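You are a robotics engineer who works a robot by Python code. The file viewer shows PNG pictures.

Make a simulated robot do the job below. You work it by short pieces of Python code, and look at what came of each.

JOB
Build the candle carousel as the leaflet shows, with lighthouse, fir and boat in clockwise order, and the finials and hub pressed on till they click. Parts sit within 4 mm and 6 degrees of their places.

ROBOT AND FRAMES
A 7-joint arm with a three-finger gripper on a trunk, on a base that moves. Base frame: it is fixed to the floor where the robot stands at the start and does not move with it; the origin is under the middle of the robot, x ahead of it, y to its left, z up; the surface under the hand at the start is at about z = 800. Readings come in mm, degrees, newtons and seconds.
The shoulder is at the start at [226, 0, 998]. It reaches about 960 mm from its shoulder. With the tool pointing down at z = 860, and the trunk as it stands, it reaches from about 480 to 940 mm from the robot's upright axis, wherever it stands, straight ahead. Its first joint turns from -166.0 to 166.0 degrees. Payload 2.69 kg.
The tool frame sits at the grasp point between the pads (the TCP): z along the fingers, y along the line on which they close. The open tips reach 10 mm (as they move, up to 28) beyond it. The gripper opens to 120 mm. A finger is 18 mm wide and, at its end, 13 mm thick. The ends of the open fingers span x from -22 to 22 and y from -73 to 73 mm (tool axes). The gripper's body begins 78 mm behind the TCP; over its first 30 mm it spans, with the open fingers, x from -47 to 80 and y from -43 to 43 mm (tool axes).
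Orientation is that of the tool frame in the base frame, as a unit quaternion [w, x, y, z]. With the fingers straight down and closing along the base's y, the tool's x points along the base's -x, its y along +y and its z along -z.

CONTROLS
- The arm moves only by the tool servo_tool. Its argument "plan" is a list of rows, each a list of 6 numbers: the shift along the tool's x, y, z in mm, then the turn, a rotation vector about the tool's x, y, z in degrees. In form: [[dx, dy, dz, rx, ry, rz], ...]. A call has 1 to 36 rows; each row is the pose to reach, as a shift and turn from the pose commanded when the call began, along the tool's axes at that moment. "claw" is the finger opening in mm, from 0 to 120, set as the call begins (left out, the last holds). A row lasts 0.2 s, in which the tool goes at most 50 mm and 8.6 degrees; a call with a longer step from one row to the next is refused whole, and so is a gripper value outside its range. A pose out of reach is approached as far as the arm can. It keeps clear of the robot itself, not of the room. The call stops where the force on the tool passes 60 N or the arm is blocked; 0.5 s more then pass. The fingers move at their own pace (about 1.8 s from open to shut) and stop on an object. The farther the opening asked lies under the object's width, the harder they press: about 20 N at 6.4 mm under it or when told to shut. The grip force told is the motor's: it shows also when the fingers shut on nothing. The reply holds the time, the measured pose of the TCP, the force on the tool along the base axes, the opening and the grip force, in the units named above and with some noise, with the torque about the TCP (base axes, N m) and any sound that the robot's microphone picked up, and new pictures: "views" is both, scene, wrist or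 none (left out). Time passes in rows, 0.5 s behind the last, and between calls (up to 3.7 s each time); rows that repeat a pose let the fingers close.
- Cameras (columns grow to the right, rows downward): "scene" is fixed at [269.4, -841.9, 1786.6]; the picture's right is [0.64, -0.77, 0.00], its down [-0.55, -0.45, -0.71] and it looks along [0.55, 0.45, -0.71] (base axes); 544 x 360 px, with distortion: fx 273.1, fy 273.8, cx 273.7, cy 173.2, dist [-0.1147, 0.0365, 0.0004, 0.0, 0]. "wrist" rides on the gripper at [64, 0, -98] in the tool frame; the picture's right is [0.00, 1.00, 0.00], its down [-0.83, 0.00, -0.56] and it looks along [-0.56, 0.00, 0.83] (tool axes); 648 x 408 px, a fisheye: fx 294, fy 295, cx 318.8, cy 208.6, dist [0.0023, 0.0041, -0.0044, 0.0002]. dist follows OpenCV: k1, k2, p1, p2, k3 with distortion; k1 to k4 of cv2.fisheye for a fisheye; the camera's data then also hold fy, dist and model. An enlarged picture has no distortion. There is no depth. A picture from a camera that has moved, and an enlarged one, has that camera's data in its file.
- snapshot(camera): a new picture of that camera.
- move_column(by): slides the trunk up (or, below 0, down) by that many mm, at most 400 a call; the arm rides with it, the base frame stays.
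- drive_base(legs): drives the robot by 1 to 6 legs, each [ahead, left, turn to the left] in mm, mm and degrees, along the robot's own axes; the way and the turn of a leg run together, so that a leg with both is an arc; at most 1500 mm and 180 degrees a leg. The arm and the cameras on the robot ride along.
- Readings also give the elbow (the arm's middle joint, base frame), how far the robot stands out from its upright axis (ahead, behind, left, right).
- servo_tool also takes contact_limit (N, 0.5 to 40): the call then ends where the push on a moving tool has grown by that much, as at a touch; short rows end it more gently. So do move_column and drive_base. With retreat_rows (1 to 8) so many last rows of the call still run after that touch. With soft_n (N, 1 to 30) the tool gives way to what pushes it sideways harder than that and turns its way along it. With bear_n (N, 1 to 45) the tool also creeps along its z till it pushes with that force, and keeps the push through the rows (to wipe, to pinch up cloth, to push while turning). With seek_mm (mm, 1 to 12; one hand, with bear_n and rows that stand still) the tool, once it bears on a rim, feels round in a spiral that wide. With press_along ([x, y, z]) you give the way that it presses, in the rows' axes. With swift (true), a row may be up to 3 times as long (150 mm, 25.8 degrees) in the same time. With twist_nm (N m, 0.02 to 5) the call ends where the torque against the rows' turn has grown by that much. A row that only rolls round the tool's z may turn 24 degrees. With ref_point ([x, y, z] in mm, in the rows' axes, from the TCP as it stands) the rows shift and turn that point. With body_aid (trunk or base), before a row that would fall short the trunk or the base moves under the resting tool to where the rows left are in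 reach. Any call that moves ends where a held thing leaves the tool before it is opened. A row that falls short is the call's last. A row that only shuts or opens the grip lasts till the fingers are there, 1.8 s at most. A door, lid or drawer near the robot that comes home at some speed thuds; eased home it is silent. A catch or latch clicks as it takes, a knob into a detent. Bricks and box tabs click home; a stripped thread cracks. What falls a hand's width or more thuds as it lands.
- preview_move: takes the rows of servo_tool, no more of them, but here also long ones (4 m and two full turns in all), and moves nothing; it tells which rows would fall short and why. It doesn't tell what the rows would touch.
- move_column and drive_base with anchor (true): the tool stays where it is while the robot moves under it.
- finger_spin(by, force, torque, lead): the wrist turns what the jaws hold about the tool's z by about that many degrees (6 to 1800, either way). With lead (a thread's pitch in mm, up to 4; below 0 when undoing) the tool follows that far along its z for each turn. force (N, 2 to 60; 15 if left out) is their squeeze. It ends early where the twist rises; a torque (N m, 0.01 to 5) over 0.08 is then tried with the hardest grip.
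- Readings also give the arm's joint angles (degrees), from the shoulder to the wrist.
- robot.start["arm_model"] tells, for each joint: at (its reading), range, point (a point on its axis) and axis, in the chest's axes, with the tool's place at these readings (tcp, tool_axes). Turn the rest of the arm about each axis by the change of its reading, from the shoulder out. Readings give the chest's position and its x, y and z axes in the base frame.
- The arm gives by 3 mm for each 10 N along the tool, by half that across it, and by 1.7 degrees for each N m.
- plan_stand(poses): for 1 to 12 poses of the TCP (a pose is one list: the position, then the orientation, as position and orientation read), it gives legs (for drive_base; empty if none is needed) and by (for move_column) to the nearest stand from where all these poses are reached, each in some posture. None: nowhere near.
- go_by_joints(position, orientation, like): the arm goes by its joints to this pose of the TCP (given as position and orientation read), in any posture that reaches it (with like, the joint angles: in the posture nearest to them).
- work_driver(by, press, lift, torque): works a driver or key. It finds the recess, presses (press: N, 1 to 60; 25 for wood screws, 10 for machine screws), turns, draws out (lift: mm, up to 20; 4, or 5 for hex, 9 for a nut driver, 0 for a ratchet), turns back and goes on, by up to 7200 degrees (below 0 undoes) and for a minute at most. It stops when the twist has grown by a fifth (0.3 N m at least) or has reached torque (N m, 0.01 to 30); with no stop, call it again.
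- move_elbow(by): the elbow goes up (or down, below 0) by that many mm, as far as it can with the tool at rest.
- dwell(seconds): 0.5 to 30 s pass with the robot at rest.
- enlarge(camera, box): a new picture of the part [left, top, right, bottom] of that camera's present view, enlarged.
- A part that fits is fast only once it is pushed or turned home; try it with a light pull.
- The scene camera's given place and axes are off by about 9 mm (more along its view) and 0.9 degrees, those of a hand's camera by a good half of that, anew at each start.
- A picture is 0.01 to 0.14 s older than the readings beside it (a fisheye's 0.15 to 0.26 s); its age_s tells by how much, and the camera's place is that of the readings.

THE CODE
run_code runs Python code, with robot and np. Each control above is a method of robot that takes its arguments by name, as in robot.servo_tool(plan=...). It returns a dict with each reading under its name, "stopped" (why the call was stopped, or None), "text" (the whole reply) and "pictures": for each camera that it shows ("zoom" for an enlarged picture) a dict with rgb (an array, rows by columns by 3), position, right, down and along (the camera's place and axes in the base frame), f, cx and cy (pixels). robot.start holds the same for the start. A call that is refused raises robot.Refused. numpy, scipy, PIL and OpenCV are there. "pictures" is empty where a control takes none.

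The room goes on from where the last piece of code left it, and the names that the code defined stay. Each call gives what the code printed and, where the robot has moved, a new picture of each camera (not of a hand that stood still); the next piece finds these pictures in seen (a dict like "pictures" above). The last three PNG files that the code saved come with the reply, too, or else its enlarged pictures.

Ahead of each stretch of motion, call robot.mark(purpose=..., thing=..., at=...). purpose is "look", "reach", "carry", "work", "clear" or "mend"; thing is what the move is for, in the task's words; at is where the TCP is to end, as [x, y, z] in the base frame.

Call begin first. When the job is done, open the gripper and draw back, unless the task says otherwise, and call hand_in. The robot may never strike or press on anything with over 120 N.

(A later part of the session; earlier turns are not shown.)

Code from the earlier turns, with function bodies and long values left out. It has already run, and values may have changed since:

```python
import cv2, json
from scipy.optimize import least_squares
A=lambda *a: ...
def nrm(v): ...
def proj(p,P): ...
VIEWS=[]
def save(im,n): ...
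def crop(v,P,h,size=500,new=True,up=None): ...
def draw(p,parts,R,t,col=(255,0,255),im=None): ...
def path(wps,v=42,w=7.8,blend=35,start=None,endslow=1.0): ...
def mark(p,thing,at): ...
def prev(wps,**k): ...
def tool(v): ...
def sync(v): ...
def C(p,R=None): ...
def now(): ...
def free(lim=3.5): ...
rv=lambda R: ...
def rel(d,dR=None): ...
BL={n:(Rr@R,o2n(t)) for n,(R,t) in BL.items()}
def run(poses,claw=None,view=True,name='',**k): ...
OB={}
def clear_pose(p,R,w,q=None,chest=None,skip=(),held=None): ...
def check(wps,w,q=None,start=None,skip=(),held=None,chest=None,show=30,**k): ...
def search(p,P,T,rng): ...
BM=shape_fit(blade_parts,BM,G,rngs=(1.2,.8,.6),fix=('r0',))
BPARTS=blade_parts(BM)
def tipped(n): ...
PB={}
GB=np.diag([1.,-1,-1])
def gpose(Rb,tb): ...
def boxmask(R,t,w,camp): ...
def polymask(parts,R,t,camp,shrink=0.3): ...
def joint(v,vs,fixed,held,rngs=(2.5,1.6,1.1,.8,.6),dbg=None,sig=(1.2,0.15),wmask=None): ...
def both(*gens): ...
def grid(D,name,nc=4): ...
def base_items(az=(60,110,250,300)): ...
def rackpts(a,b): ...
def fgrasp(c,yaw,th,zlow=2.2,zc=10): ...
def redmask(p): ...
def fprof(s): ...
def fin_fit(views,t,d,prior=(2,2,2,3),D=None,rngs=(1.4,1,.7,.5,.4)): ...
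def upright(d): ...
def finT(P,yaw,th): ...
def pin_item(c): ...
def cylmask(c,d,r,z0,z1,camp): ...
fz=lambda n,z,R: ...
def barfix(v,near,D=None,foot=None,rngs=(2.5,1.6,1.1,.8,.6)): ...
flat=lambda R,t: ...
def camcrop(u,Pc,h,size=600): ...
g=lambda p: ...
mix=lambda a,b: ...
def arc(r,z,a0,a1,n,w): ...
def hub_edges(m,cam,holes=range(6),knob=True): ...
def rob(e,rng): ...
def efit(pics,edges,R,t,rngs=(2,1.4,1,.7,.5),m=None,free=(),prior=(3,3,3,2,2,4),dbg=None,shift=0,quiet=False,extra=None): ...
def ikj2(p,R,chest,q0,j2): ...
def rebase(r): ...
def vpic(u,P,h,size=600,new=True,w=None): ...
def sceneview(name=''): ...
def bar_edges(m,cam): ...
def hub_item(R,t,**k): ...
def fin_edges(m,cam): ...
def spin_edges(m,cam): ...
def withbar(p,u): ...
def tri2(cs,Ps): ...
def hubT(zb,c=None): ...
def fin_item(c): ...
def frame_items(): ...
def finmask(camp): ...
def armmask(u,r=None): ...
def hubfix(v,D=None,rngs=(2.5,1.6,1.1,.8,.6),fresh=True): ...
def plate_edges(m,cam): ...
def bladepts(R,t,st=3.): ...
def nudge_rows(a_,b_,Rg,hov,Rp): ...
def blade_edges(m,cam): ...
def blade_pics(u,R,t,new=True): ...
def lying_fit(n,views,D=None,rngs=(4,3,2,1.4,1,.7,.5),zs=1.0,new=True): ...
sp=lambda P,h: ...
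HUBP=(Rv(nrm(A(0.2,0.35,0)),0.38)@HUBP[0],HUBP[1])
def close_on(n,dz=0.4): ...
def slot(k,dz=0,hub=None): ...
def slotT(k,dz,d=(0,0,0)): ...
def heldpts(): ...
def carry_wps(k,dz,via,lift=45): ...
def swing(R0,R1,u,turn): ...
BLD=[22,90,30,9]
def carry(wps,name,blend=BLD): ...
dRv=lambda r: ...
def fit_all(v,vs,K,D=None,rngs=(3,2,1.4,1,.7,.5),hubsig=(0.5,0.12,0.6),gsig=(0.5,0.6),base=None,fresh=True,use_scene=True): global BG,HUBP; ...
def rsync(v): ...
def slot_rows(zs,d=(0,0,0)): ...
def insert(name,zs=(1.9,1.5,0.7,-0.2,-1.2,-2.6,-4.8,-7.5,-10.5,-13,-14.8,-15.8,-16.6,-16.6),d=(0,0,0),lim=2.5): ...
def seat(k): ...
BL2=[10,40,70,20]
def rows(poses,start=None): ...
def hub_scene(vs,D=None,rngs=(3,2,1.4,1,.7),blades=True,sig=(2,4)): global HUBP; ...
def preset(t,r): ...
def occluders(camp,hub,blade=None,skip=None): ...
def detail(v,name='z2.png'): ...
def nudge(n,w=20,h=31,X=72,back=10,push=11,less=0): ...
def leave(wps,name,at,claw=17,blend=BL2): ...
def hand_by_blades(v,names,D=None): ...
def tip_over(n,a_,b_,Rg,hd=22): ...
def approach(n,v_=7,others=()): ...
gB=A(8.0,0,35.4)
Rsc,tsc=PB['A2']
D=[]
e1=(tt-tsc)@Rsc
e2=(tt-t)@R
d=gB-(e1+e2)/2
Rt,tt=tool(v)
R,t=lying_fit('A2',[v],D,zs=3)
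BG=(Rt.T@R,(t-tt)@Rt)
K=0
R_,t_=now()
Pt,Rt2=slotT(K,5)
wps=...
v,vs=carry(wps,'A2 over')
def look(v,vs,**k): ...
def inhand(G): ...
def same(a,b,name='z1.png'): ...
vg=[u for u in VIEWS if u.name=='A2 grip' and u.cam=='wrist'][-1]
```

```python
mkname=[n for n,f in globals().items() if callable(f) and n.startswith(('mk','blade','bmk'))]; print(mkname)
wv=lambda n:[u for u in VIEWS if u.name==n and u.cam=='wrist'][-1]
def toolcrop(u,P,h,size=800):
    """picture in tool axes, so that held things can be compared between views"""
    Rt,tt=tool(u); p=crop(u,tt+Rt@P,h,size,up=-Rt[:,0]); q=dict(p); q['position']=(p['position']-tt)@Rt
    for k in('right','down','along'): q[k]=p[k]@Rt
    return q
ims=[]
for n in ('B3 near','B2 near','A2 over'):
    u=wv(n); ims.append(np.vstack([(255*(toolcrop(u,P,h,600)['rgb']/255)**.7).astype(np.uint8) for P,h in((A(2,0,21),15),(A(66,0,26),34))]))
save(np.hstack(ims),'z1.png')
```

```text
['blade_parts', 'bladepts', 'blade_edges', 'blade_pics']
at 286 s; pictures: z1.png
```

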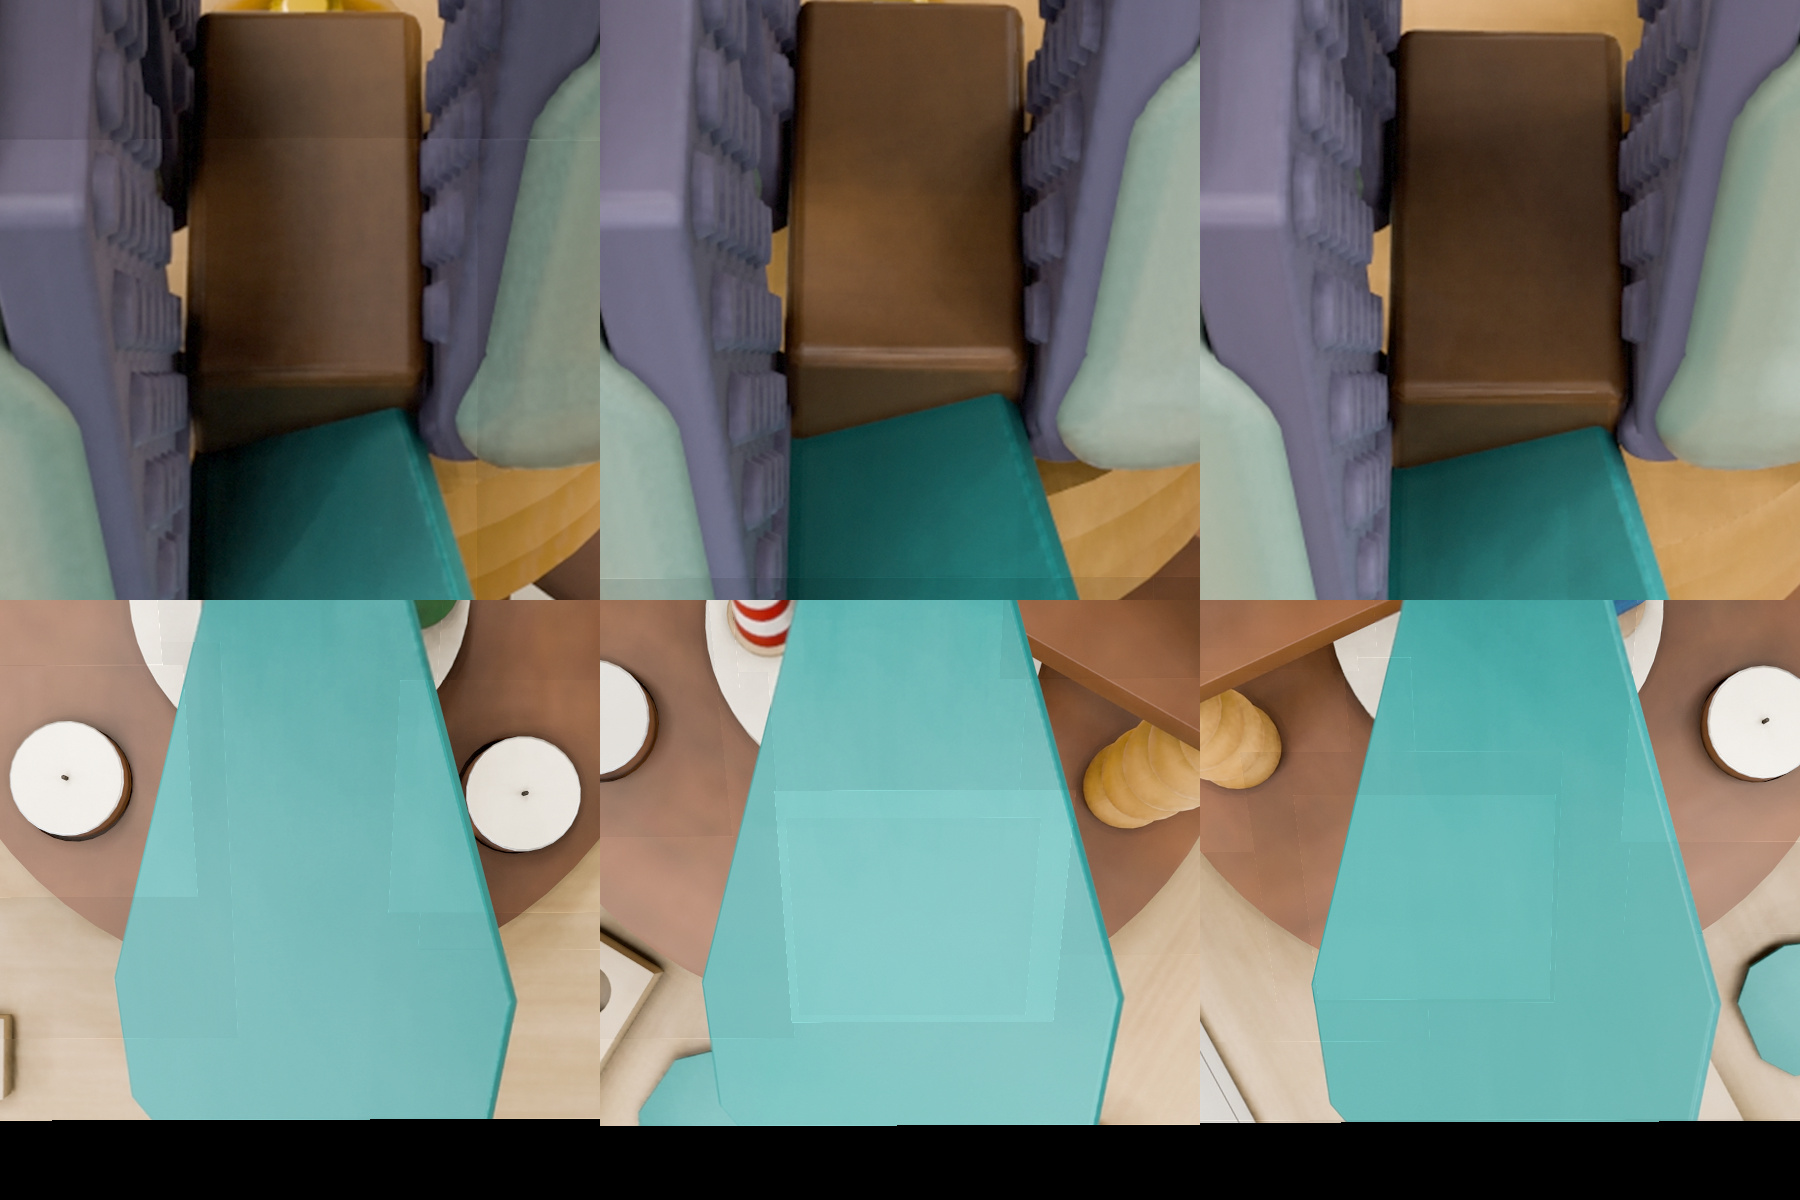

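```python
def held_edges(m,cam):
    ph=np.radians(m['phi']); U=A(0,np.cos(ph),np.sin(ph)); N=A(0,-np.sin(ph),np.cos(ph)); L=[]
    def seg(a,b,n,w): a,b=np.array(a,float),np.array(b,float); L.append((np.linspace(a,b,n),np.tile(nrm(b-a),(n,1)),np.full(n,float(w))))
    V=lambda r,u,s:A(r,0,m['zc'])+U*u+N*s*m['th']
    wr=lambda r:np.interp(r,[m['r0'],m['r1']],[m['w0'],m['w1']])
    seg((m['x0'],-4,m['c']),(m['x0'],4,m['c']),14,2)
    seg(V(m['x1'],-3.6,1),V(m['x1'],4.6,1),14,2)
    for s in(-1,1): seg((-4.5,s*m['b'],m['c']),(1,s*m['b'],m['c']),5,.7); seg((4,s*m['b'],m['c']),(10,s*m['b'],m['c']),5,.7)
    for s,f,r in((-1,1,36),(1,-1,23)):
        seg(V(r,s*wr(r),f),V(m['r1']-2,s*wr(m['r1']-2),f),24,1)
        a,b=V(m['r1'],s*m['w1'],f),V(m['r2'],s*m['w2'],f); seg(a+(b-a)*.12,a+(b-a)*.8,8,1.5)
    return tuple(np.concatenate([l[k] for l in L]) for k in range(3))
def held_pics(u):
    pa,pb=toolcrop(u,A(2,0,21),16,800),toolcrop(u,A(60,0,26),40,1400)
    pa['rgb']=(255*(pa['rgb']/255)**.7).astype(np.uint8); return pa,pb
def held_match(pics,m,G,rng):
    P,T,W=held_edges(m,None); Q=P@G[0].T+G[1]; out=[]
    for p,k in zip(pics,(P[:,0]<20,P[:,0]>=20)):
        tgt,nn,w,px=search(p,Q[k],T[k]@G[0].T,rng); out.append((p,k,tgt,nn,w*W[k]*px))
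    return out
def held_res(Ms,m,G):
    Q=held_edges(m,None)[0]@G[0].T+G[1]; return np.concatenate([((proj(p,Q[k])-tgt)*nn).sum(1)*w for p,k,tgt,nn,w in Ms])
def upd(G,x): c=G[1]+G[0]@A(8,0,12); R=G[0]@dRv(x[3:6]); return R,c+G[0]@x[:3]-R@A(8,0,12)
def mkG(h,r): R=(dRv(np.array(r))@GB).T; return R,-R@np.array(h)
def tipof(G): return (G[1]+G[0]@A(0,0,-BM['pl'])).round(2)
HP={n:held_pics(wv(n)) for n in('B3 near','B2 near','A2 over')}
G0={'B3 near':mkG((8.57,-.31,35.19),(-.23,-.55,.35)),'B2 near':mkG((9.48,-.85,33.73),(1.4,1.6,.7)),'A2 over':BG}
def calib(free,sig,rngs=(.9,.6,.45,.35)):
    m=dict(BM); G=dict(G0); ns=list(G)
    for rng in rngs:
        Ms={n:held_match(HP[n],m,G[n],rng) for n in ns}
        def g(x):
            mm=dict(m); mm.update(zip(free,x[18:])); e=np.concatenate([held_res(Ms[n],mm,upd(G[n],x[6*i:6*i+6])) for i,n in enumerate(ns)]); s=.05*max(1,rng/.35)
            return np.r_[np.sign(e)*s*np.sqrt(np.log1p((e/s)**2)),[.1*(mm[k]-BM[k])/sg for k,sg in zip(free,sig)],.01*x[:18]]
        so=least_squares(g,np.r_[np.zeros(18),[m[k] for k in free]]); x=so.x; m.update(zip(free,x[18:]))
        for i,n in enumerate(ns): G[n]=upd(G[n],x[6*i:6*i+6])
    print('rms',np.sqrt((so.fun**2).mean()).round(3),{k:round(float(m[k]-BM[k]),2) for k in free})
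    for n in ns: print('  ',n,*inhand(G[n]),'tip',tipof(G[n]),'was',tipof(G0[n]))
    return m,G
m1,G1=calib([],[])
m2,G2=calib(['x0','x1','b','c','zc','phi','th','w0','r1','w1','w2'],[.15,.15,.2,.15,.15,.3,.1,.2,.3,.15,.2])
ims=[]
for n in HP:
    Q=held_edges(m2,None)[0]@G2[n][0].T+G2[n][1]; col_=[]
    for p in HP[n]:
        im=p['rgb'].copy()
        for q in proj(p,Q): cv2.circle(im,(int(round(q[0]*16)),int(round(q[1]*16))),int(im.shape[0]/35),(255,0,255),-1,cv2.LINE_AA,4)
        col_.append(cv2.resize(im,(620,620),interpolation=cv2.INTER_AREA))
    ims.append(np.vstack(col_))
save(np.hstack(ims),'z1.png')
```

```text
rms 0.06 {}
   B3 near [ 7.86 -1.04 35.02] [ 1.57 -2.05  0.39] tip [-9.66  0.28 50.57] was [-9.06 -0.57 50.96]
   B2 near [ 8.66 -1.51 33.81] [ 3.49 -0.1   0.43] tip [-8.74  1.45 49.65] was [-8.09  0.26 49.83]
   A2 over [ 7.47 -1.69 35.9 ] [ 3.51 -1.31  0.02] tip [-8.65  1.47 51.57] was [-7.59  0.1  51.38]
rms 0.037 {'x0': -0.07, 'x1': 0.23, 'b': 0.18, 'c': 0.05, 'zc': -0.05, 'phi': -0.18, 'th': 0.01, 'w0': 0.43, 'r1': -0.38, 'w1': 0.07, 'w2': 0.04}
   B3 near [ 8.58  0.22 34.98] [-1.41 -0.39  0.68] tip [-8.92 -1.13 50.77] was [-9.06 -0.57 50.96]
   B2 near [10.02 -0.47 34.4 ] [0.41 2.22 0.85] tip [-8.06 -0.24 50.61] was [-8.09  0.26 49.83]
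   A2 over [ 8.47 -0.59 36.22] [0.7  0.43 0.38] tip [-8.08 -0.01 52.14] was [-7.59  0.1  51.38]
at 286 s; pictures: z1.png
```

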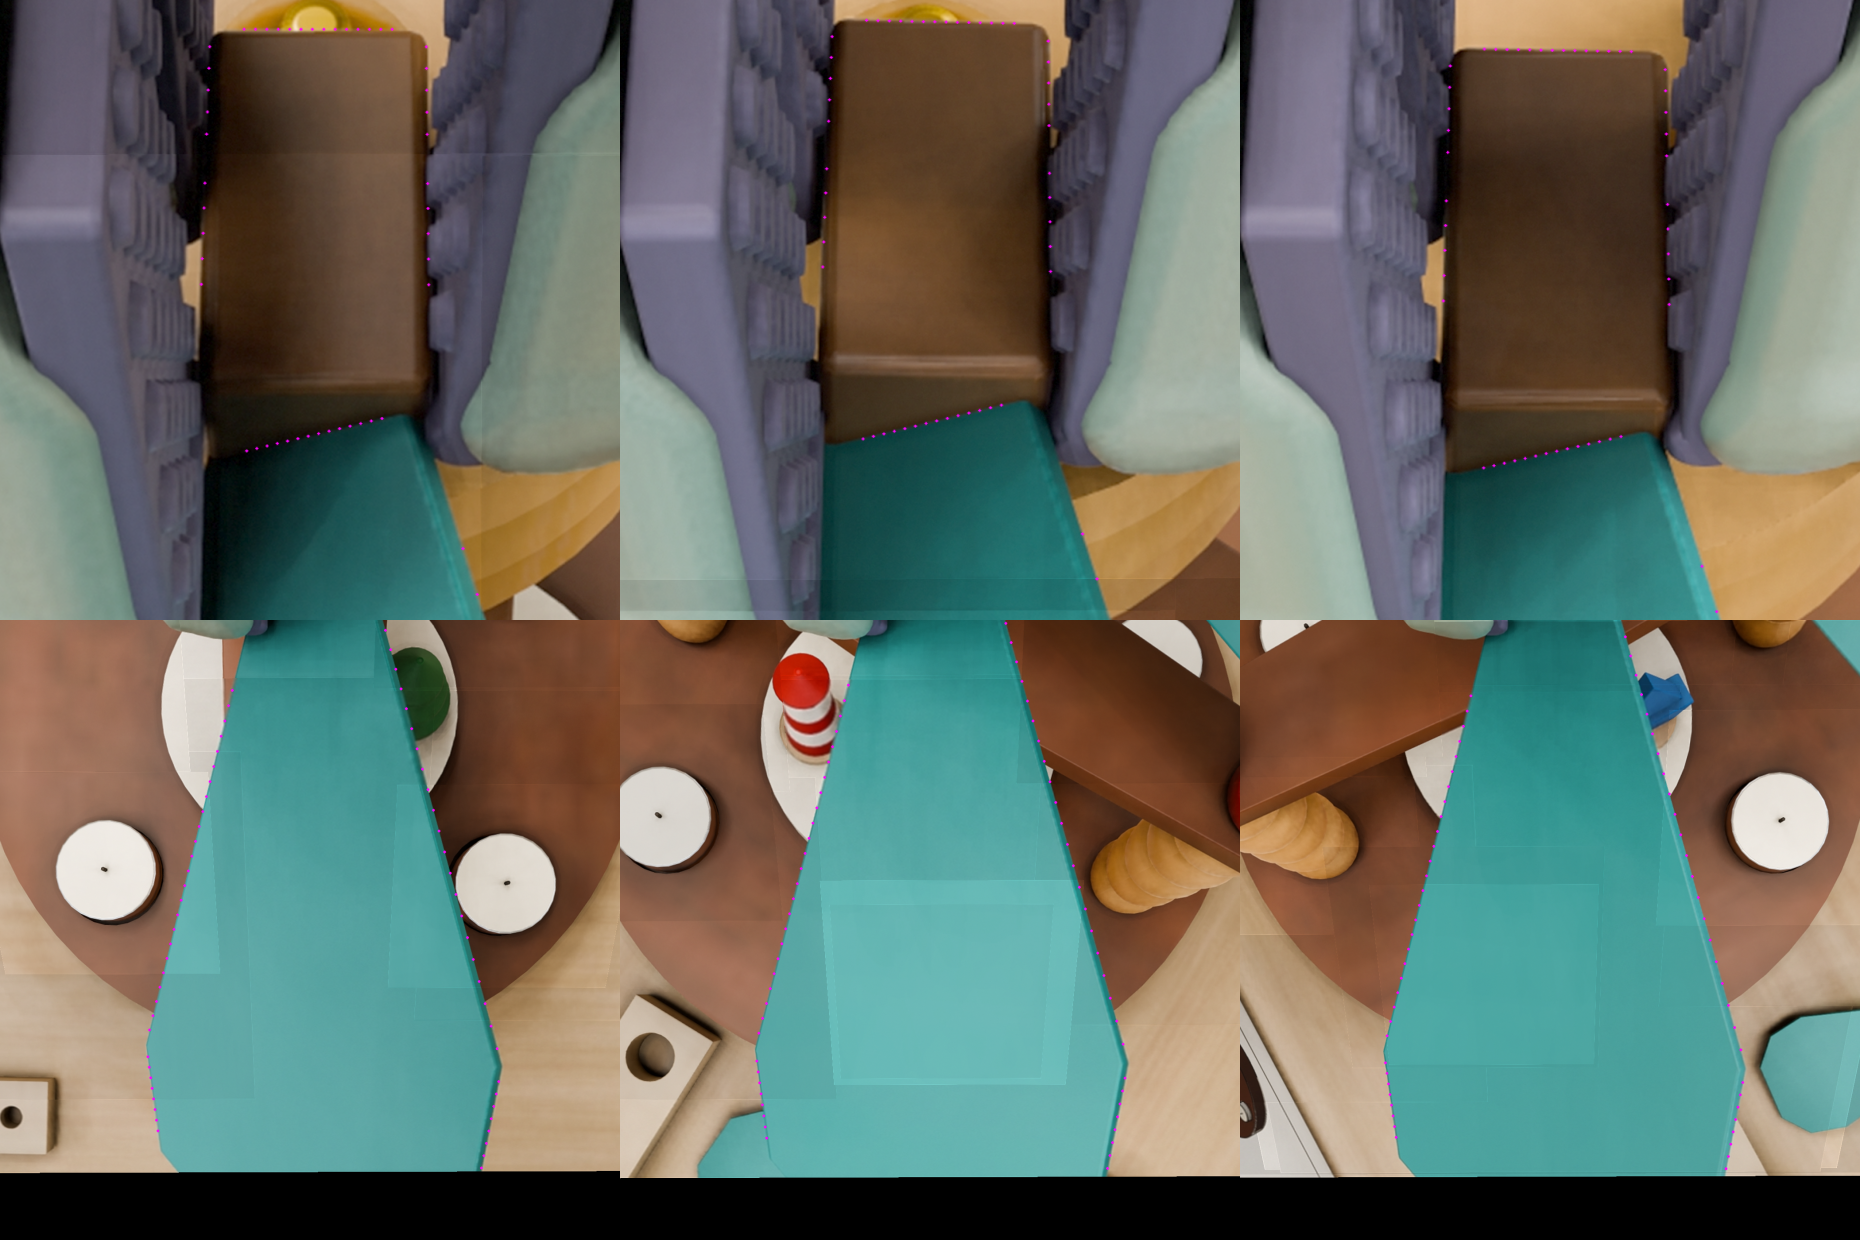

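```python
BM2=m2
def held_fit(u,G,rngs=(2,1.4,.9,.6,.45,.35),show=None):
    Rt,tt=tool(u); crop(u,tt+Rt@A(2,0,21),16,100); crop(u,tt+Rt@A(68,0,26),36,100); crop(u,tt+Rt@A(35,0,26),24,100); pics=held_pics(u)
    for rng in rngs:
        Ms=held_match(pics,BM2,G,rng); s=.05*max(1,rng/.35)
        def g(x): e=held_res(Ms,BM2,upd(G,x)); return np.r_[np.sign(e)*s*np.sqrt(np.log1p((e/s)**2)),.02*x]
        so=least_squares(g,np.zeros(6)); G=upd(G,so.x)
    print('  held',*inhand(G),'tip',tipof(G),'rms',np.sqrt((so.fun**2).mean()).round(3))
    if show is not None:
        Q=held_edges(BM2,None)[0]@G[0].T+G[1]
        for p in pics:
            im=p['rgb'].copy()
            for q in proj(p,Q): cv2.circle(im,(int(round(q[0]*16)),int(round(q[1]*16))),int(im.shape[0]/30),(255,0,255),-1,cv2.LINE_AA,4)
            show.append(im)
    return G
TRIM=A(-0.1,0.2,0)
def look(v,vs,refit=True,**k):
    global BG,BGr
    D0=[]; G=held_fit(v,BGr,show=D0); BGr=G; BG=(G[0],G[1]+TRIM)
    Rt,tt=now(); crop(v,HUBP[1]+Rt@A(-10,0,-6),13,100)
    D=[]; e=fit_all(v,vs,K,D,gsig=(.002,.002),**k); sync(v); Rs,ts=slot(K,-15.85); Rt,tt=tool(v)
    grid(D0+D[-5:]+[draw(crop(vs,ts+A(0,0,10),45,480),BPARTS,Rt@BG[0],tt+Rt@BG[1])],'z1.png'); detail(v); return e
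BGr=G2['A2 over']; BG=(BGr[0],BGr[1]+TRIM)
mark('carry','blade',slotT(K,-15.85)[0])
v=run(slot_rows([5.8,3.6,2.3,2,2,2]),contact_limit=3,name='A2 near'); free(); vs=sceneview('A2 near')
e=look(v,vs,rngs=(2,1.4,1,.7,.5,.4))
```

```text
t 287.4 pos [720.5, 47.2, 1119.3] F [0.32, 0.72, -0.02] T [0.02, -0.03, 0.01] w 11.9 g 19.9 q [59.0, 114.3, -56.8, 105.1, -54.7, 112.1, -5.3] STOP: None
    rows 6 meas-cmd [1.74 0.05 1.44] [0.59 0.56 0.14]
  held [ 8.14 -0.71 35.85] [ 0.92 -0.05  0.37] tip [-8.18  0.07 51.7 ] rms 0.032
  pnp ['tnl', 'tfr', 'k1', 'k2', 'k4'] ['tfl:rej'] d [ 0.41  0.36 -0.1  -0.12  0.06  0.08] res [0.1  0.09 0.01 0.06 0.05]
  tool [ 0.4   0.09 -0.94 -0.11  0.08  0.  ] hub [ 709.25   19.36 1064.12] 66.12 in hand [-0.  0. -0.  0.  0.  0.] [ 8.24 -0.51 35.85] rms 0.083
  PEG TIP from the hole (out, ccw, up) [ 1.19 -0.04  1.55] turn [-0.24  0.28 -0.15]
  vis tool [ 721.93   47.32 1117.31] off [ 3.17  0.17 -0.54] [0.45 0.59 0.31]
at 287 s; pictures: scene, wrist, z1.png, z2.png
```

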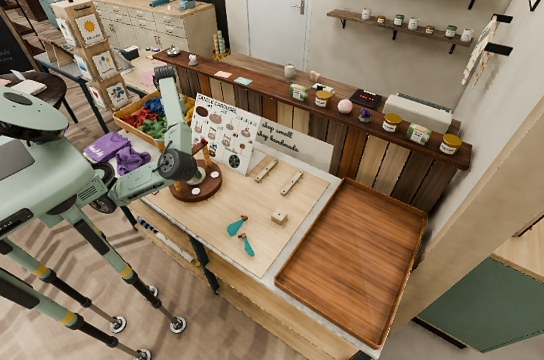

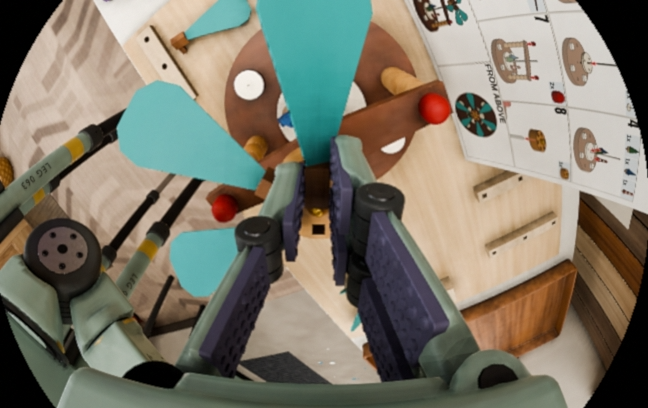

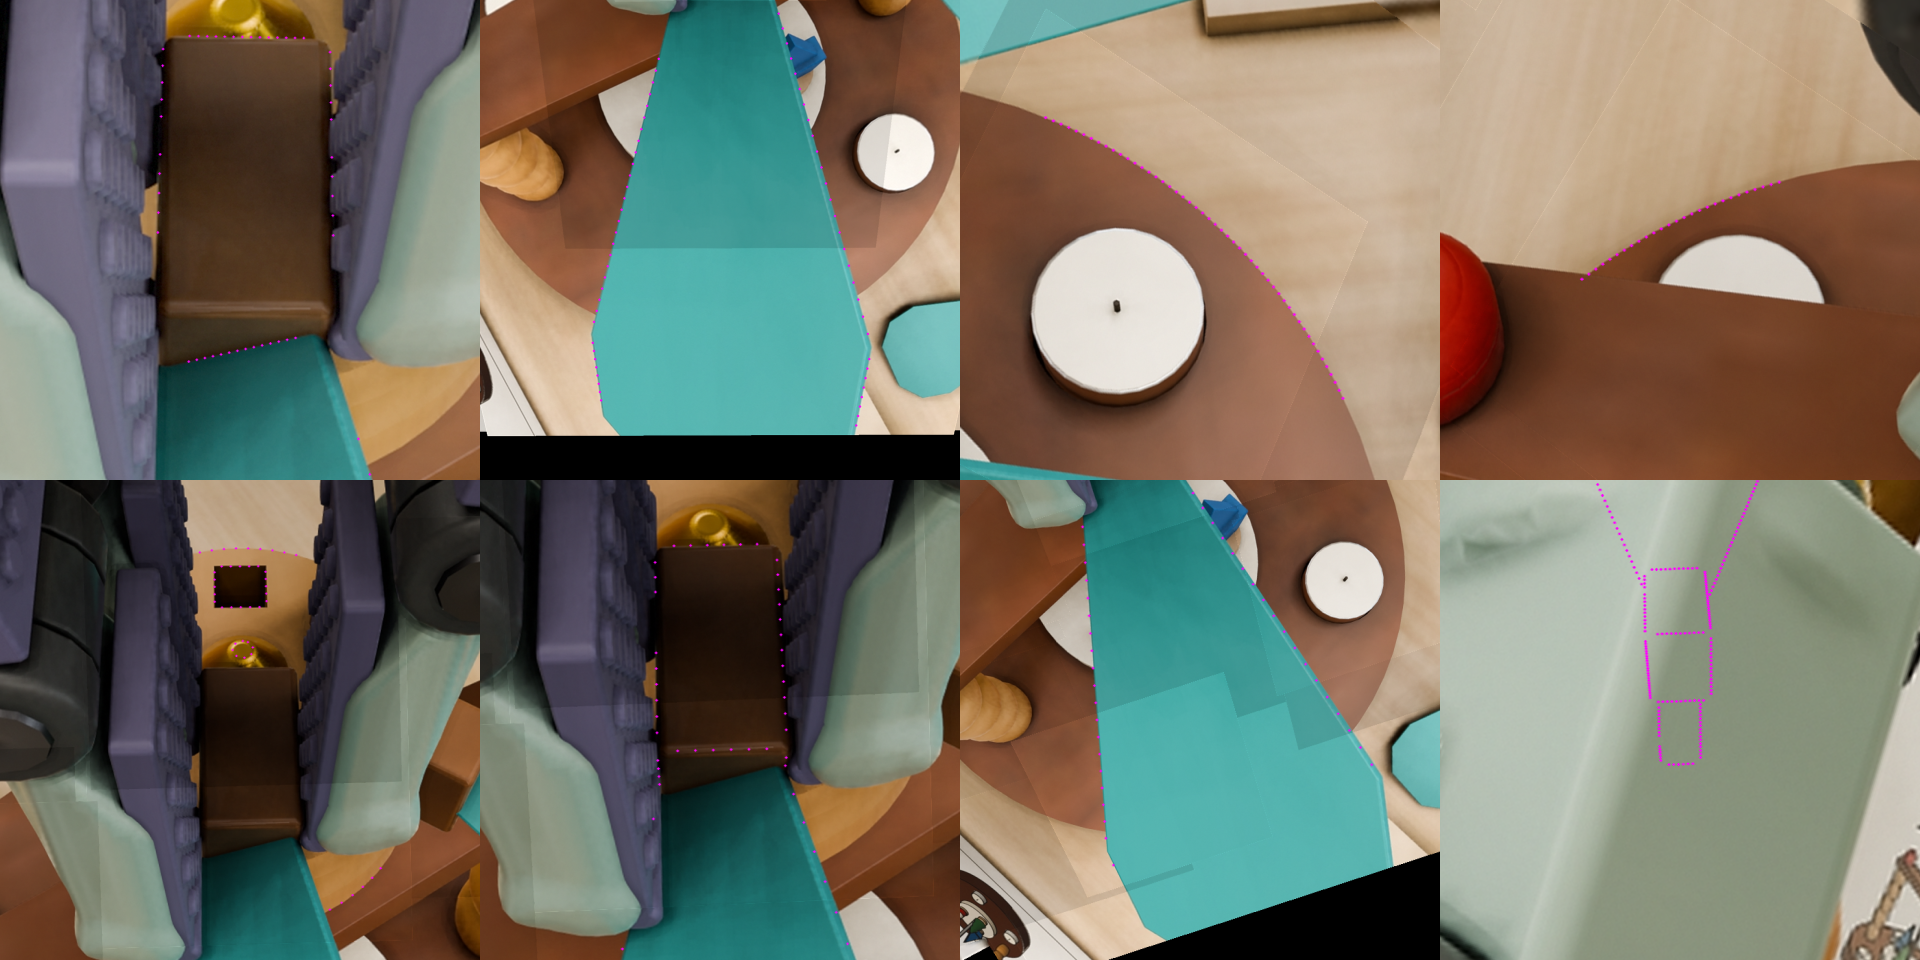

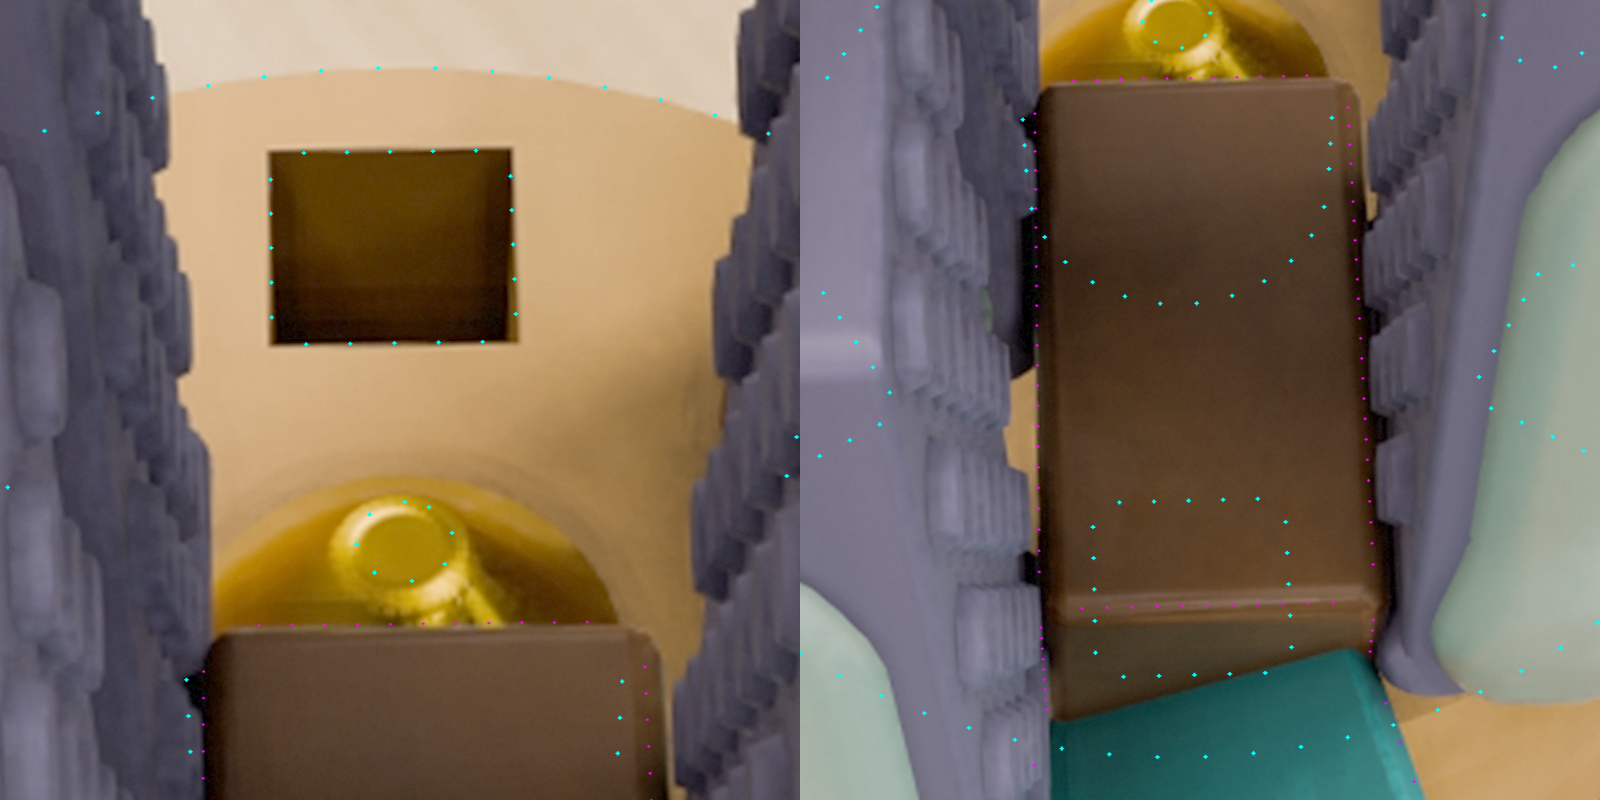

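```python
v,vs=insert('A2 down',zs=(1.5,1.4,1.0,0.3,-0.5,-1.4,-2.8,-5,-7.7,-10.5,-13,-14.8,-15.8,-16.6,-16.6),d=(-0.15,0,0))
e=look(v,vs,rngs=(3,2,1.4,1,.7,.5),hubsig=(1,.15,1.5))
```

```text
t 290.6 pos [719.0, 45.5, 1102.3] F [0.4, -0.5, 0.3] T [0.0, -0.05, 0.0] w 11.9 g 19.8 q [59.7, 112.9, -57.6, 107.6, -55.6, 110.8, -4.8] STOP: stopped in row 13: the force on the tool changed by as much as was asked; the commanded pose now lies on the row's line, as far along as the tool got
    rows 15 meas-cmd [ 0.73 -0.12  2.56] [ 0.24  0.46 -0.01]
  held [ 8.14 -0.68 35.84] [ 0.89 -0.05  0.35] tip [-8.18  0.07 51.69] rms 0.035
  pnp ['tnl', 'k1', 'k2', 'k4'] ['tfl:rej', 'tfr:rej'] d [ 1.31  0.67 -0.66  0.04  0.04  0.02] res [0.14 0.05 0.08 0.03]
  tool [ 0.76 -0.04 -0.73 -0.1   0.13 -0.01] hub [ 708.34   19.04 1064.13] 66.43 in hand [-0.  0. -0.  0.  0.  0.] [ 8.23 -0.48 35.85] rms 0.089
  PEG TIP from the hole (out, ccw, up) [  0.24  -0.19 -14.68] turn [-0.01  0.43 -0.44]
  vis tool [ 720.76   46.11 1101.14] off [2.49 0.49 0.29] [0.12 0.51 0.16]
at 291 s; pictures: scene, wrist, z1.png, z2.png
```

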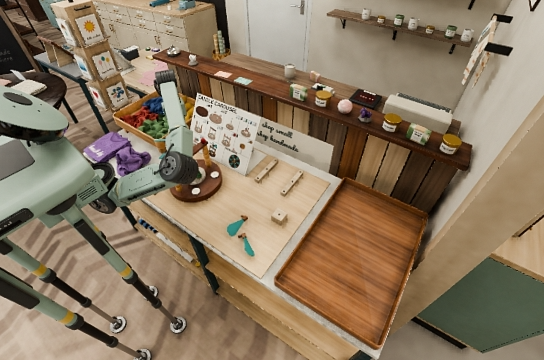

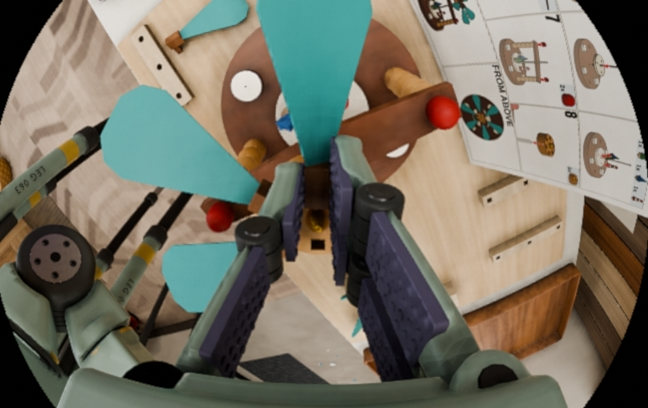

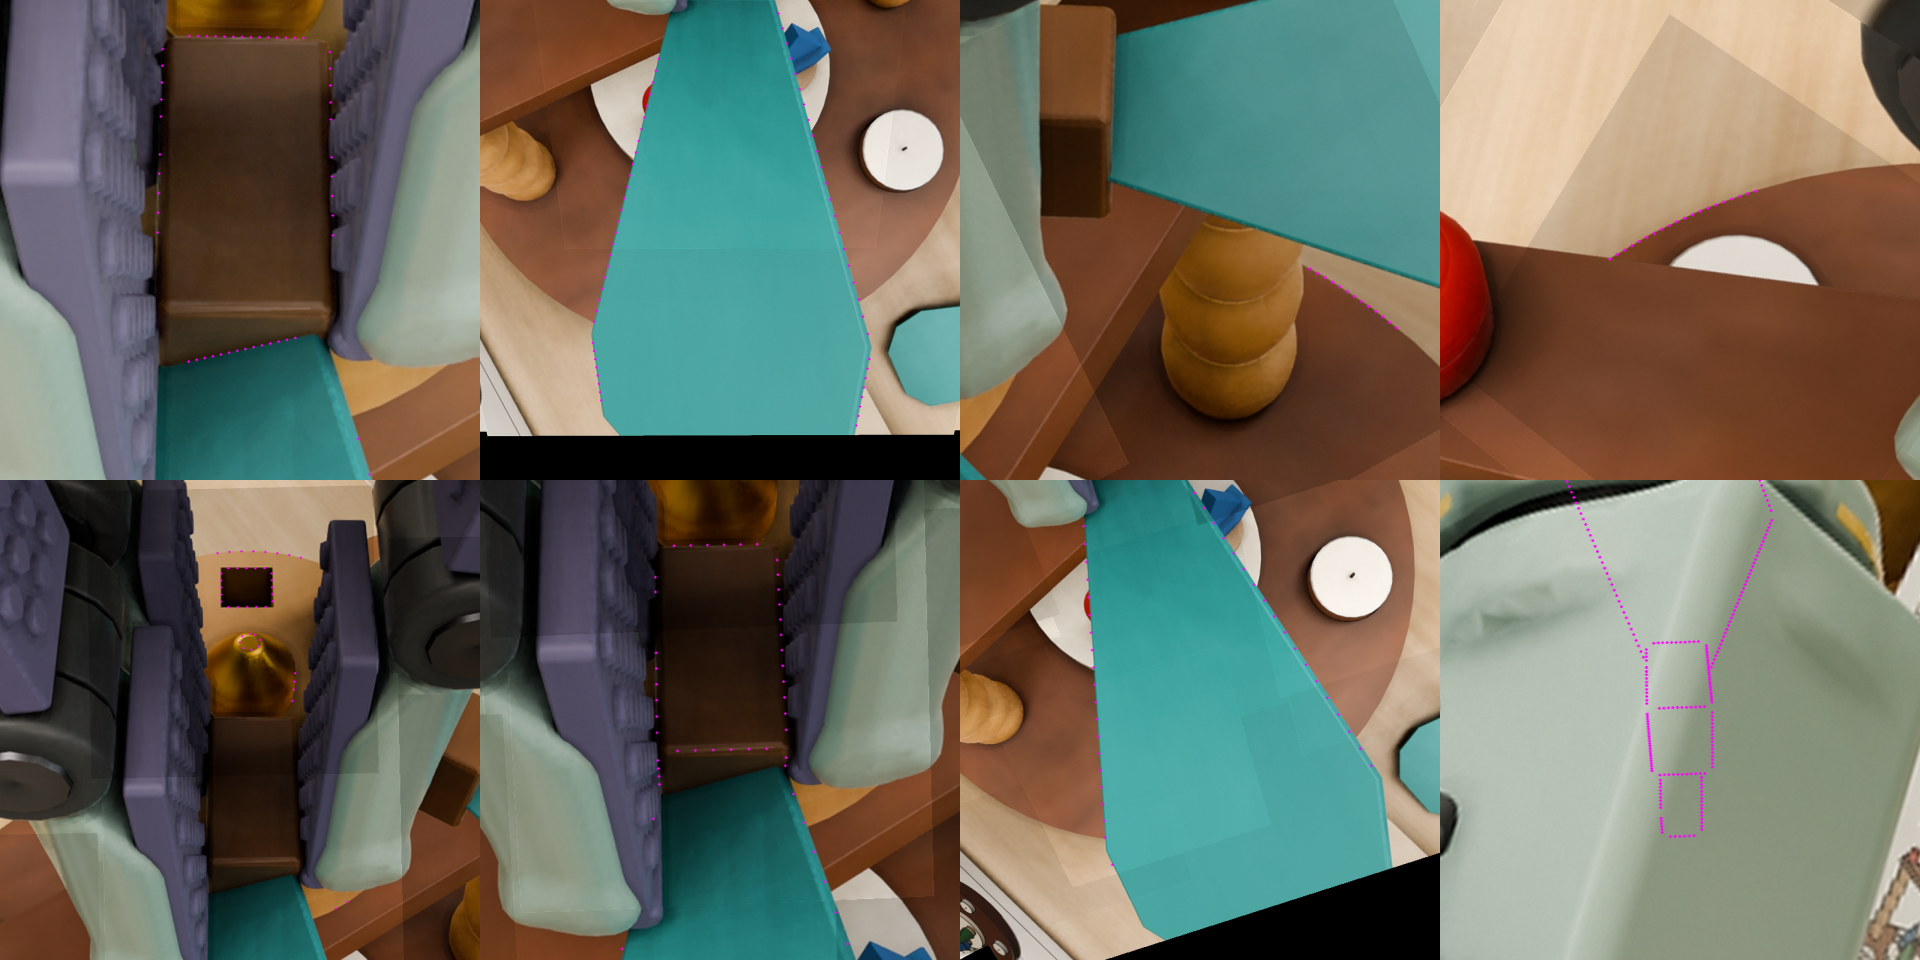

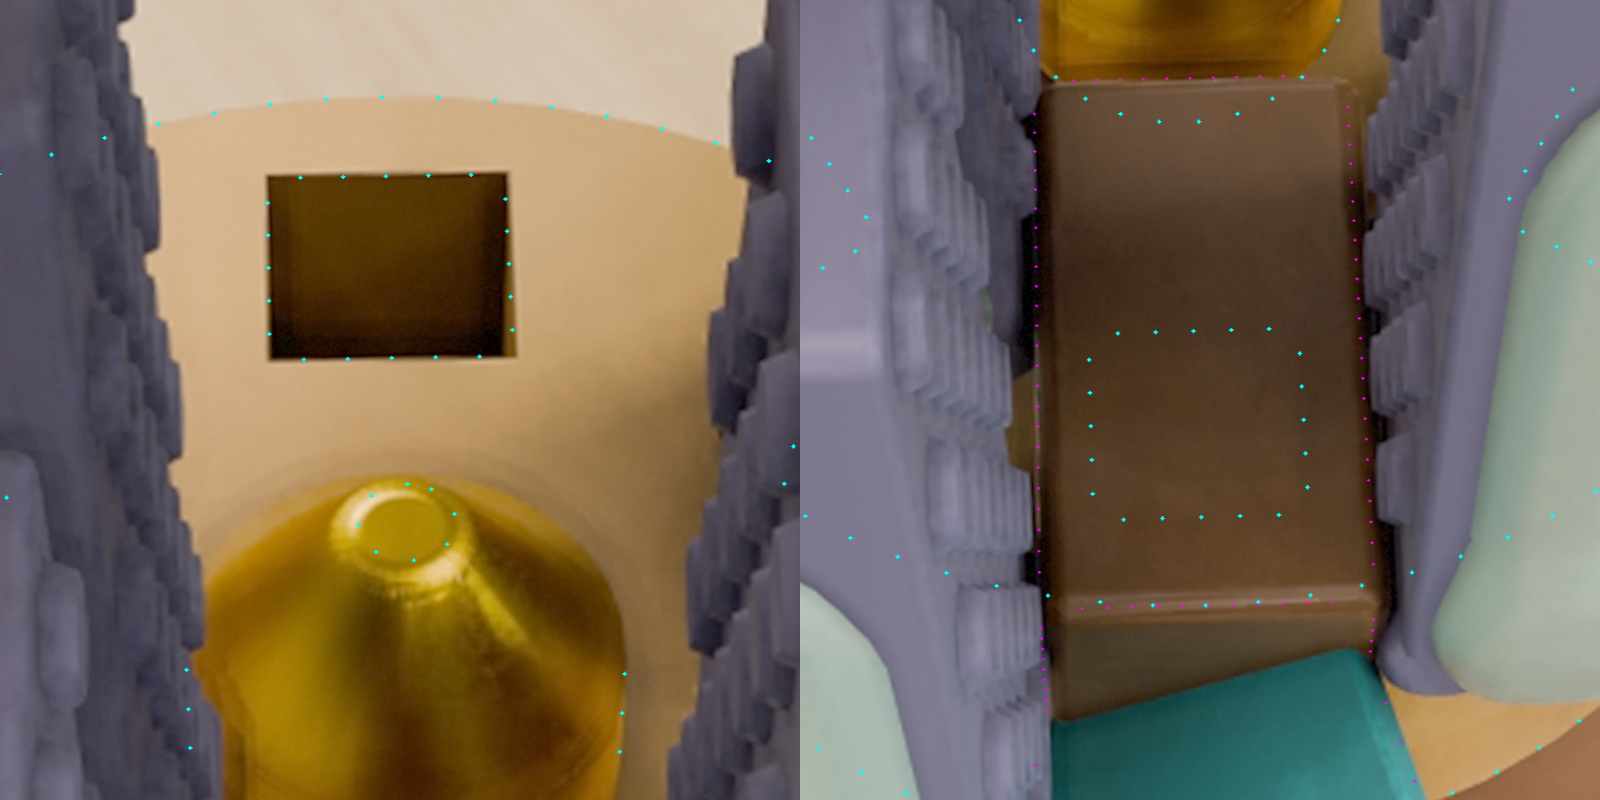

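```python
seat(K); HUB_A2=HUBP
preset((1.3,1.8,-3.8),(0.45,0.4,0.38))
PB['A3']=tipped('A3')[:2]; a_,b_,Rg,f=nudge('A3',less=14,h=28,w=17,back=8); pp,Rp=gpose(*PB['A3']); hov=pp-Rp[:,2]*22; pre=a_-Rg[:,2]*28; R_,t_=now(); print(a_,b_,Rg[:,2],hov)
wps=[(t_+A(0,0,34),R_),(A(730,-70,1130),swing(R_,Rg,.2,-187)),(A(690,-330,1040),swing(R_,Rg,.72,-187)),(pre-Rg[:,2]*40,Rg),(pre,Rg)]
q1,st1=check(wps,17,blend=BL2,show=40,endslow=2,skip=('s0',))
w2=[(a_,Rg),(b_,Rg)]; q2,st2=check(w2,17,q=q1,start=st1,v=10,blend=5,skip=('A3',))
OB['A3']=bladepts(*PB['A3']); w3=[(b_-Rg[:,2]*18-Rg[:,0]*18,Rg),(hov,Rp)]; q3,st3=check(w3,17,q=q2,start=st2,v=20,blend=10); check([(pp,Rp)],20,q=q3,start=st3,v=7,skip=('A3',)); OB['A3']=bladepts(*BL['A3'])
ps=[rel([0,0,5])]+path([C(*w) for w in wps],blend=BL2,endslow=2); print(robot.preview_move(plan=rows(ps[2::2]+[C(*w) for w in w2+w3+[(pp,Rp)]]))['text'])
print(np.round(bladepts(*PB['A3'])[:,:2].min(0)))
v,vs=leave(wps,'A3 pre',a_)
D=[]; hand_by_blades(v,['A3','A1'],D); hub_scene(vs,D); grid(D[:2]+D[4:],'z1.png')
```

```text
[ 638.34 -449.59  854.12] [ 620.98 -441.86  854.12] [-0.33  0.29 -0.9 ] [ 650.98 -398.04  866.8 ]
 rows 29 err 0.2 q [  81.  103. -108.   52.  -64.  111.   86.] margin [80.  2. 39. 40. 99.  0. 86.] maxstep 7.0 elbow [ 437. -307. 1110.]
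    {'finger': (2, 's1', 0), 'knuckle': (37, 's1', 0)}
 rows 7 err 0.0 q [  87.  103. -107.   63.  -64.  106.   90.] margin [ 77.  21.  39.  50. 100.   5.  82.] maxstep 3.0 elbow [ 397. -315. 1110.]
    {'finger': (9, 'table', 4)}
 rows 5 err 0.1 q [  74.  106. -123.   52.  -48.  115.   88.] margin [ 77.  18.  24.  50. 101.   0.  80.] maxstep 9.0 elbow [ 474. -294. 1117.]
    {'finger': (9, 'A3', 0)}
 rows 5 err 0.0 q [  76.  106. -123.   58.  -48.  112.   90.] margin [ 88.  18.  24.  51. 116.   0.  82.] maxstep 2.0 elbow [ 459. -299. 1119.]
    {'finger': (3, 'table', 4), 'knuckle': (29, 'table', 4)}
would fall short: row 4, 5, 6, 7, 8, 9, 10, 11, 12, 13, 14, 15, 16, 17, 18, 19 (row 4: the arm would meet the robot's body; short by 9.0 mm and 3.0 degrees; another posture of the arm reaches the last pose; with body_aid the robot looks for a place from which the rows are in reach)
[ 562. -469.]
Traceback (most recent call last):
  File "code208", line 10, in <module>
    v,vs=leave(wps,'A3 pre',a_)
         ~~~~~^^^^^^^^^^^^^^^^^
  File "code198", line 6, in leave
    txt=robot.preview_move(plan=rows(ps))['text']; assert 'every row' in txt,txt
                                                          ^^^^^^^^^^^^^^^^^^
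AssertionError: would fall short: row 9, 10, 11, 12, 13, 14, 15, 16, 17, 18, 19, 20, 21, 22, 23, 24, 25, 26, 27, 28, 29, 30, 31 (row 9: the arm would meet the robot's body; short by 8.0 mm and 3.0 degrees; another posture of the arm reaches the last pose; with body_aid the robot looks for a place from which the rows are in reach)
at 291 s; pictures: scene, wrist
```

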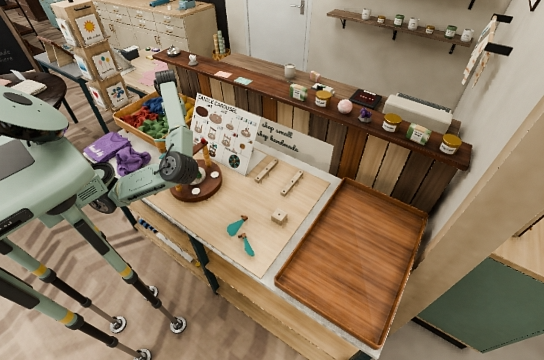

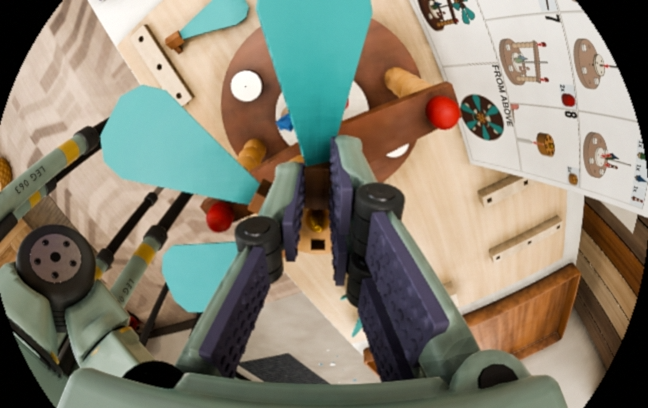

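```python
Rt,tt=tool(v)
for w in (12,15.5,17): print(w,clear_pose(tt,Rt,w,skip=('s0','hub','spindle'))['finger'])
for via in [((750,-70,1128),(760,-300,1010)),((745,-70,1125),(730,-300,990)),((760,-60,1125),(780,-280,1000))]:
    wps=[(t_+A(0,0,34),R_),(A(*via[0]),swing(R_,Rg,.2,-187)),(A(*via[1]),swing(R_,Rg,.72,-187)),(pre-Rg[:,2]*40,Rg),(pre,Rg)]
    ps=[rel([0,0,5])]+path([C(*w) for w in wps],blend=BL2,endslow=2); print(via,len(ps),robot.preview_move(plan=rows(ps))['text'][:220])
    print('   ',robot.preview_move(plan=rows(ps[2::2]+[C(*w) for w in w2+w3+[(pp,Rp)]]))['text'][:220])
```

```text
12 (3.6508242933246344, 's1')
15.5 (2.607877355610282, 's1')
17 (2.2382269610257537, 's1')
((750, -70, 1128), (760, -300, 1010)) 30 would fall short: row 13, 14, 15, 16, 17, 18, 19, 20, 21, 22, 23, 24, 25, 26, 27, 28, 29, 30 (row 13: the arm would meet the robot's body; short by 4.0 mm and 1.0 degrees; another posture of the arm reaches the last pose
    would fall short: row 7, 8, 9, 10, 11, 12, 13, 14, 15, 16, 17, 18, 19 (row 7: the arm would meet the robot's body; short by 39.0 mm and 15.0 degrees; another posture of the arm reaches the last pose; with body_aid the ro
((745, -70, 1125), (730, -300, 990)) 30 would fall short: row 14, 15, 16, 17, 18, 19, 20, 21, 22, 23, 24, 25, 26, 27, 28, 29, 30 (row 14: the arm would meet the robot's body; short by 20.0 mm and 7.0 degrees; another posture of the arm reaches the last pose; w
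    would fall short: row 7, 8, 9, 10, 11, 12, 13, 14 (row 7: the arm would meet the robot's body; short by 28.0 mm and 10.0 degrees; another posture of the arm reaches the last pose; with body_aid the robot looks for a plac
((760, -60, 1125), (780, -280, 1000)) 30 every row is in reach
    every row is in reach
at 291 s; pictures: scene, wrist
```

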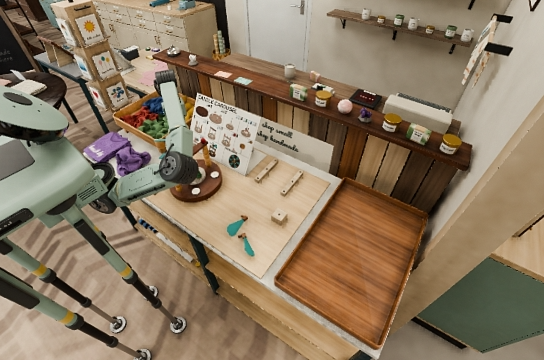

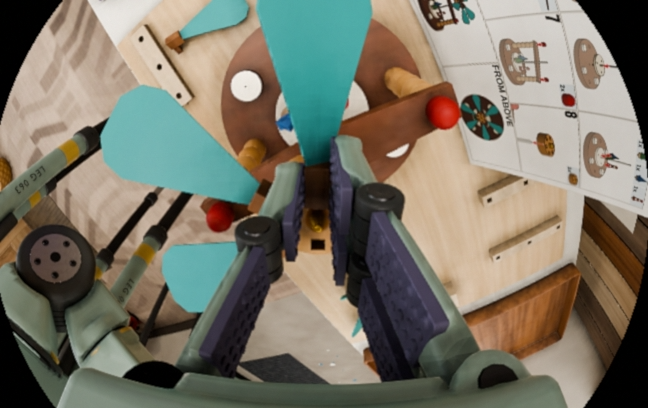

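```python
wps=[(t_+A(0,0,34),R_),(A(765,-60,1125),swing(R_,Rg,.2,-187)),(A(785,-280,990),swing(R_,Rg,.72,-187)),(pre-Rg[:,2]*35,Rg),(pre,Rg)]
check(wps,17,blend=BL2,show=40,endslow=2,skip=('s0',))
v,vs=leave(wps,'A3 pre',a_)
D=[]; hand_by_blades(v,['A3','A1'],D); hub_scene(vs,D); grid(D[:2]+D[4:],'z1.png')
```

```text
rows 29 err 0.1 q [  80.  104. -109.   52.  -63.  110.   86.] margin [84.  4. 38. 40. 98.  1. 86.] maxstep 6.0 elbow [ 438. -307. 1111.]
    {'finger': (2, 's1', 0), 'knuckle': (37, 's1', 0)}
t 291.2 pos [719.1, 45.5, 1102.2] F [-0.01, 0.03, 0.49] T [-0.02, 0.01, -0.03] w 17.7 g 0.0 q [59.6, 112.8, -57.5, 107.6, -55.7, 110.9, -5.3] STOP: None
    rows 1 meas-cmd [ 0.83 -0.12  1.35] [0.24 0.46 0.41]
t 297.7 pos [649.6, -457.4, 881.1] F [-0.5, 0.2, -0.5] T [-0.02, 0.04, 0.02] w 17.7 g 0.1 q [80.5, 103.9, -108.3, 51.5, -63.2, 110.6, 85.8] STOP: None
    rows 31 meas-cmd [ 3.38  2.13 -1.99] [0.68 0.24 0.45]
  joint: shift [-0.82  0.03  0.1 ] [-0.06  0.05 -0.04] rms 0.039
  vis tool [ 648.17 -457.59  880.84] off [ 1.96  1.94 -2.25] [0.59 0.34 0.59]
  efit [ 708.73   20.86 1064.11] az 66.12 tilt [-0.21  0.34] rms 0.052 n [180]  
  blade 2 off [ 0.27 -0.18  0.73] turn [-0.43  2.89 -0.23]
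  blade 1 off [0.14 0.08 1.18] turn [-1.28  2.59  0.15]
  blade 0 off [-0.01  0.02  0.84] turn [-0.64  2.86  0.15]
at 298 s; pictures: scene, wrist, z1.png
```

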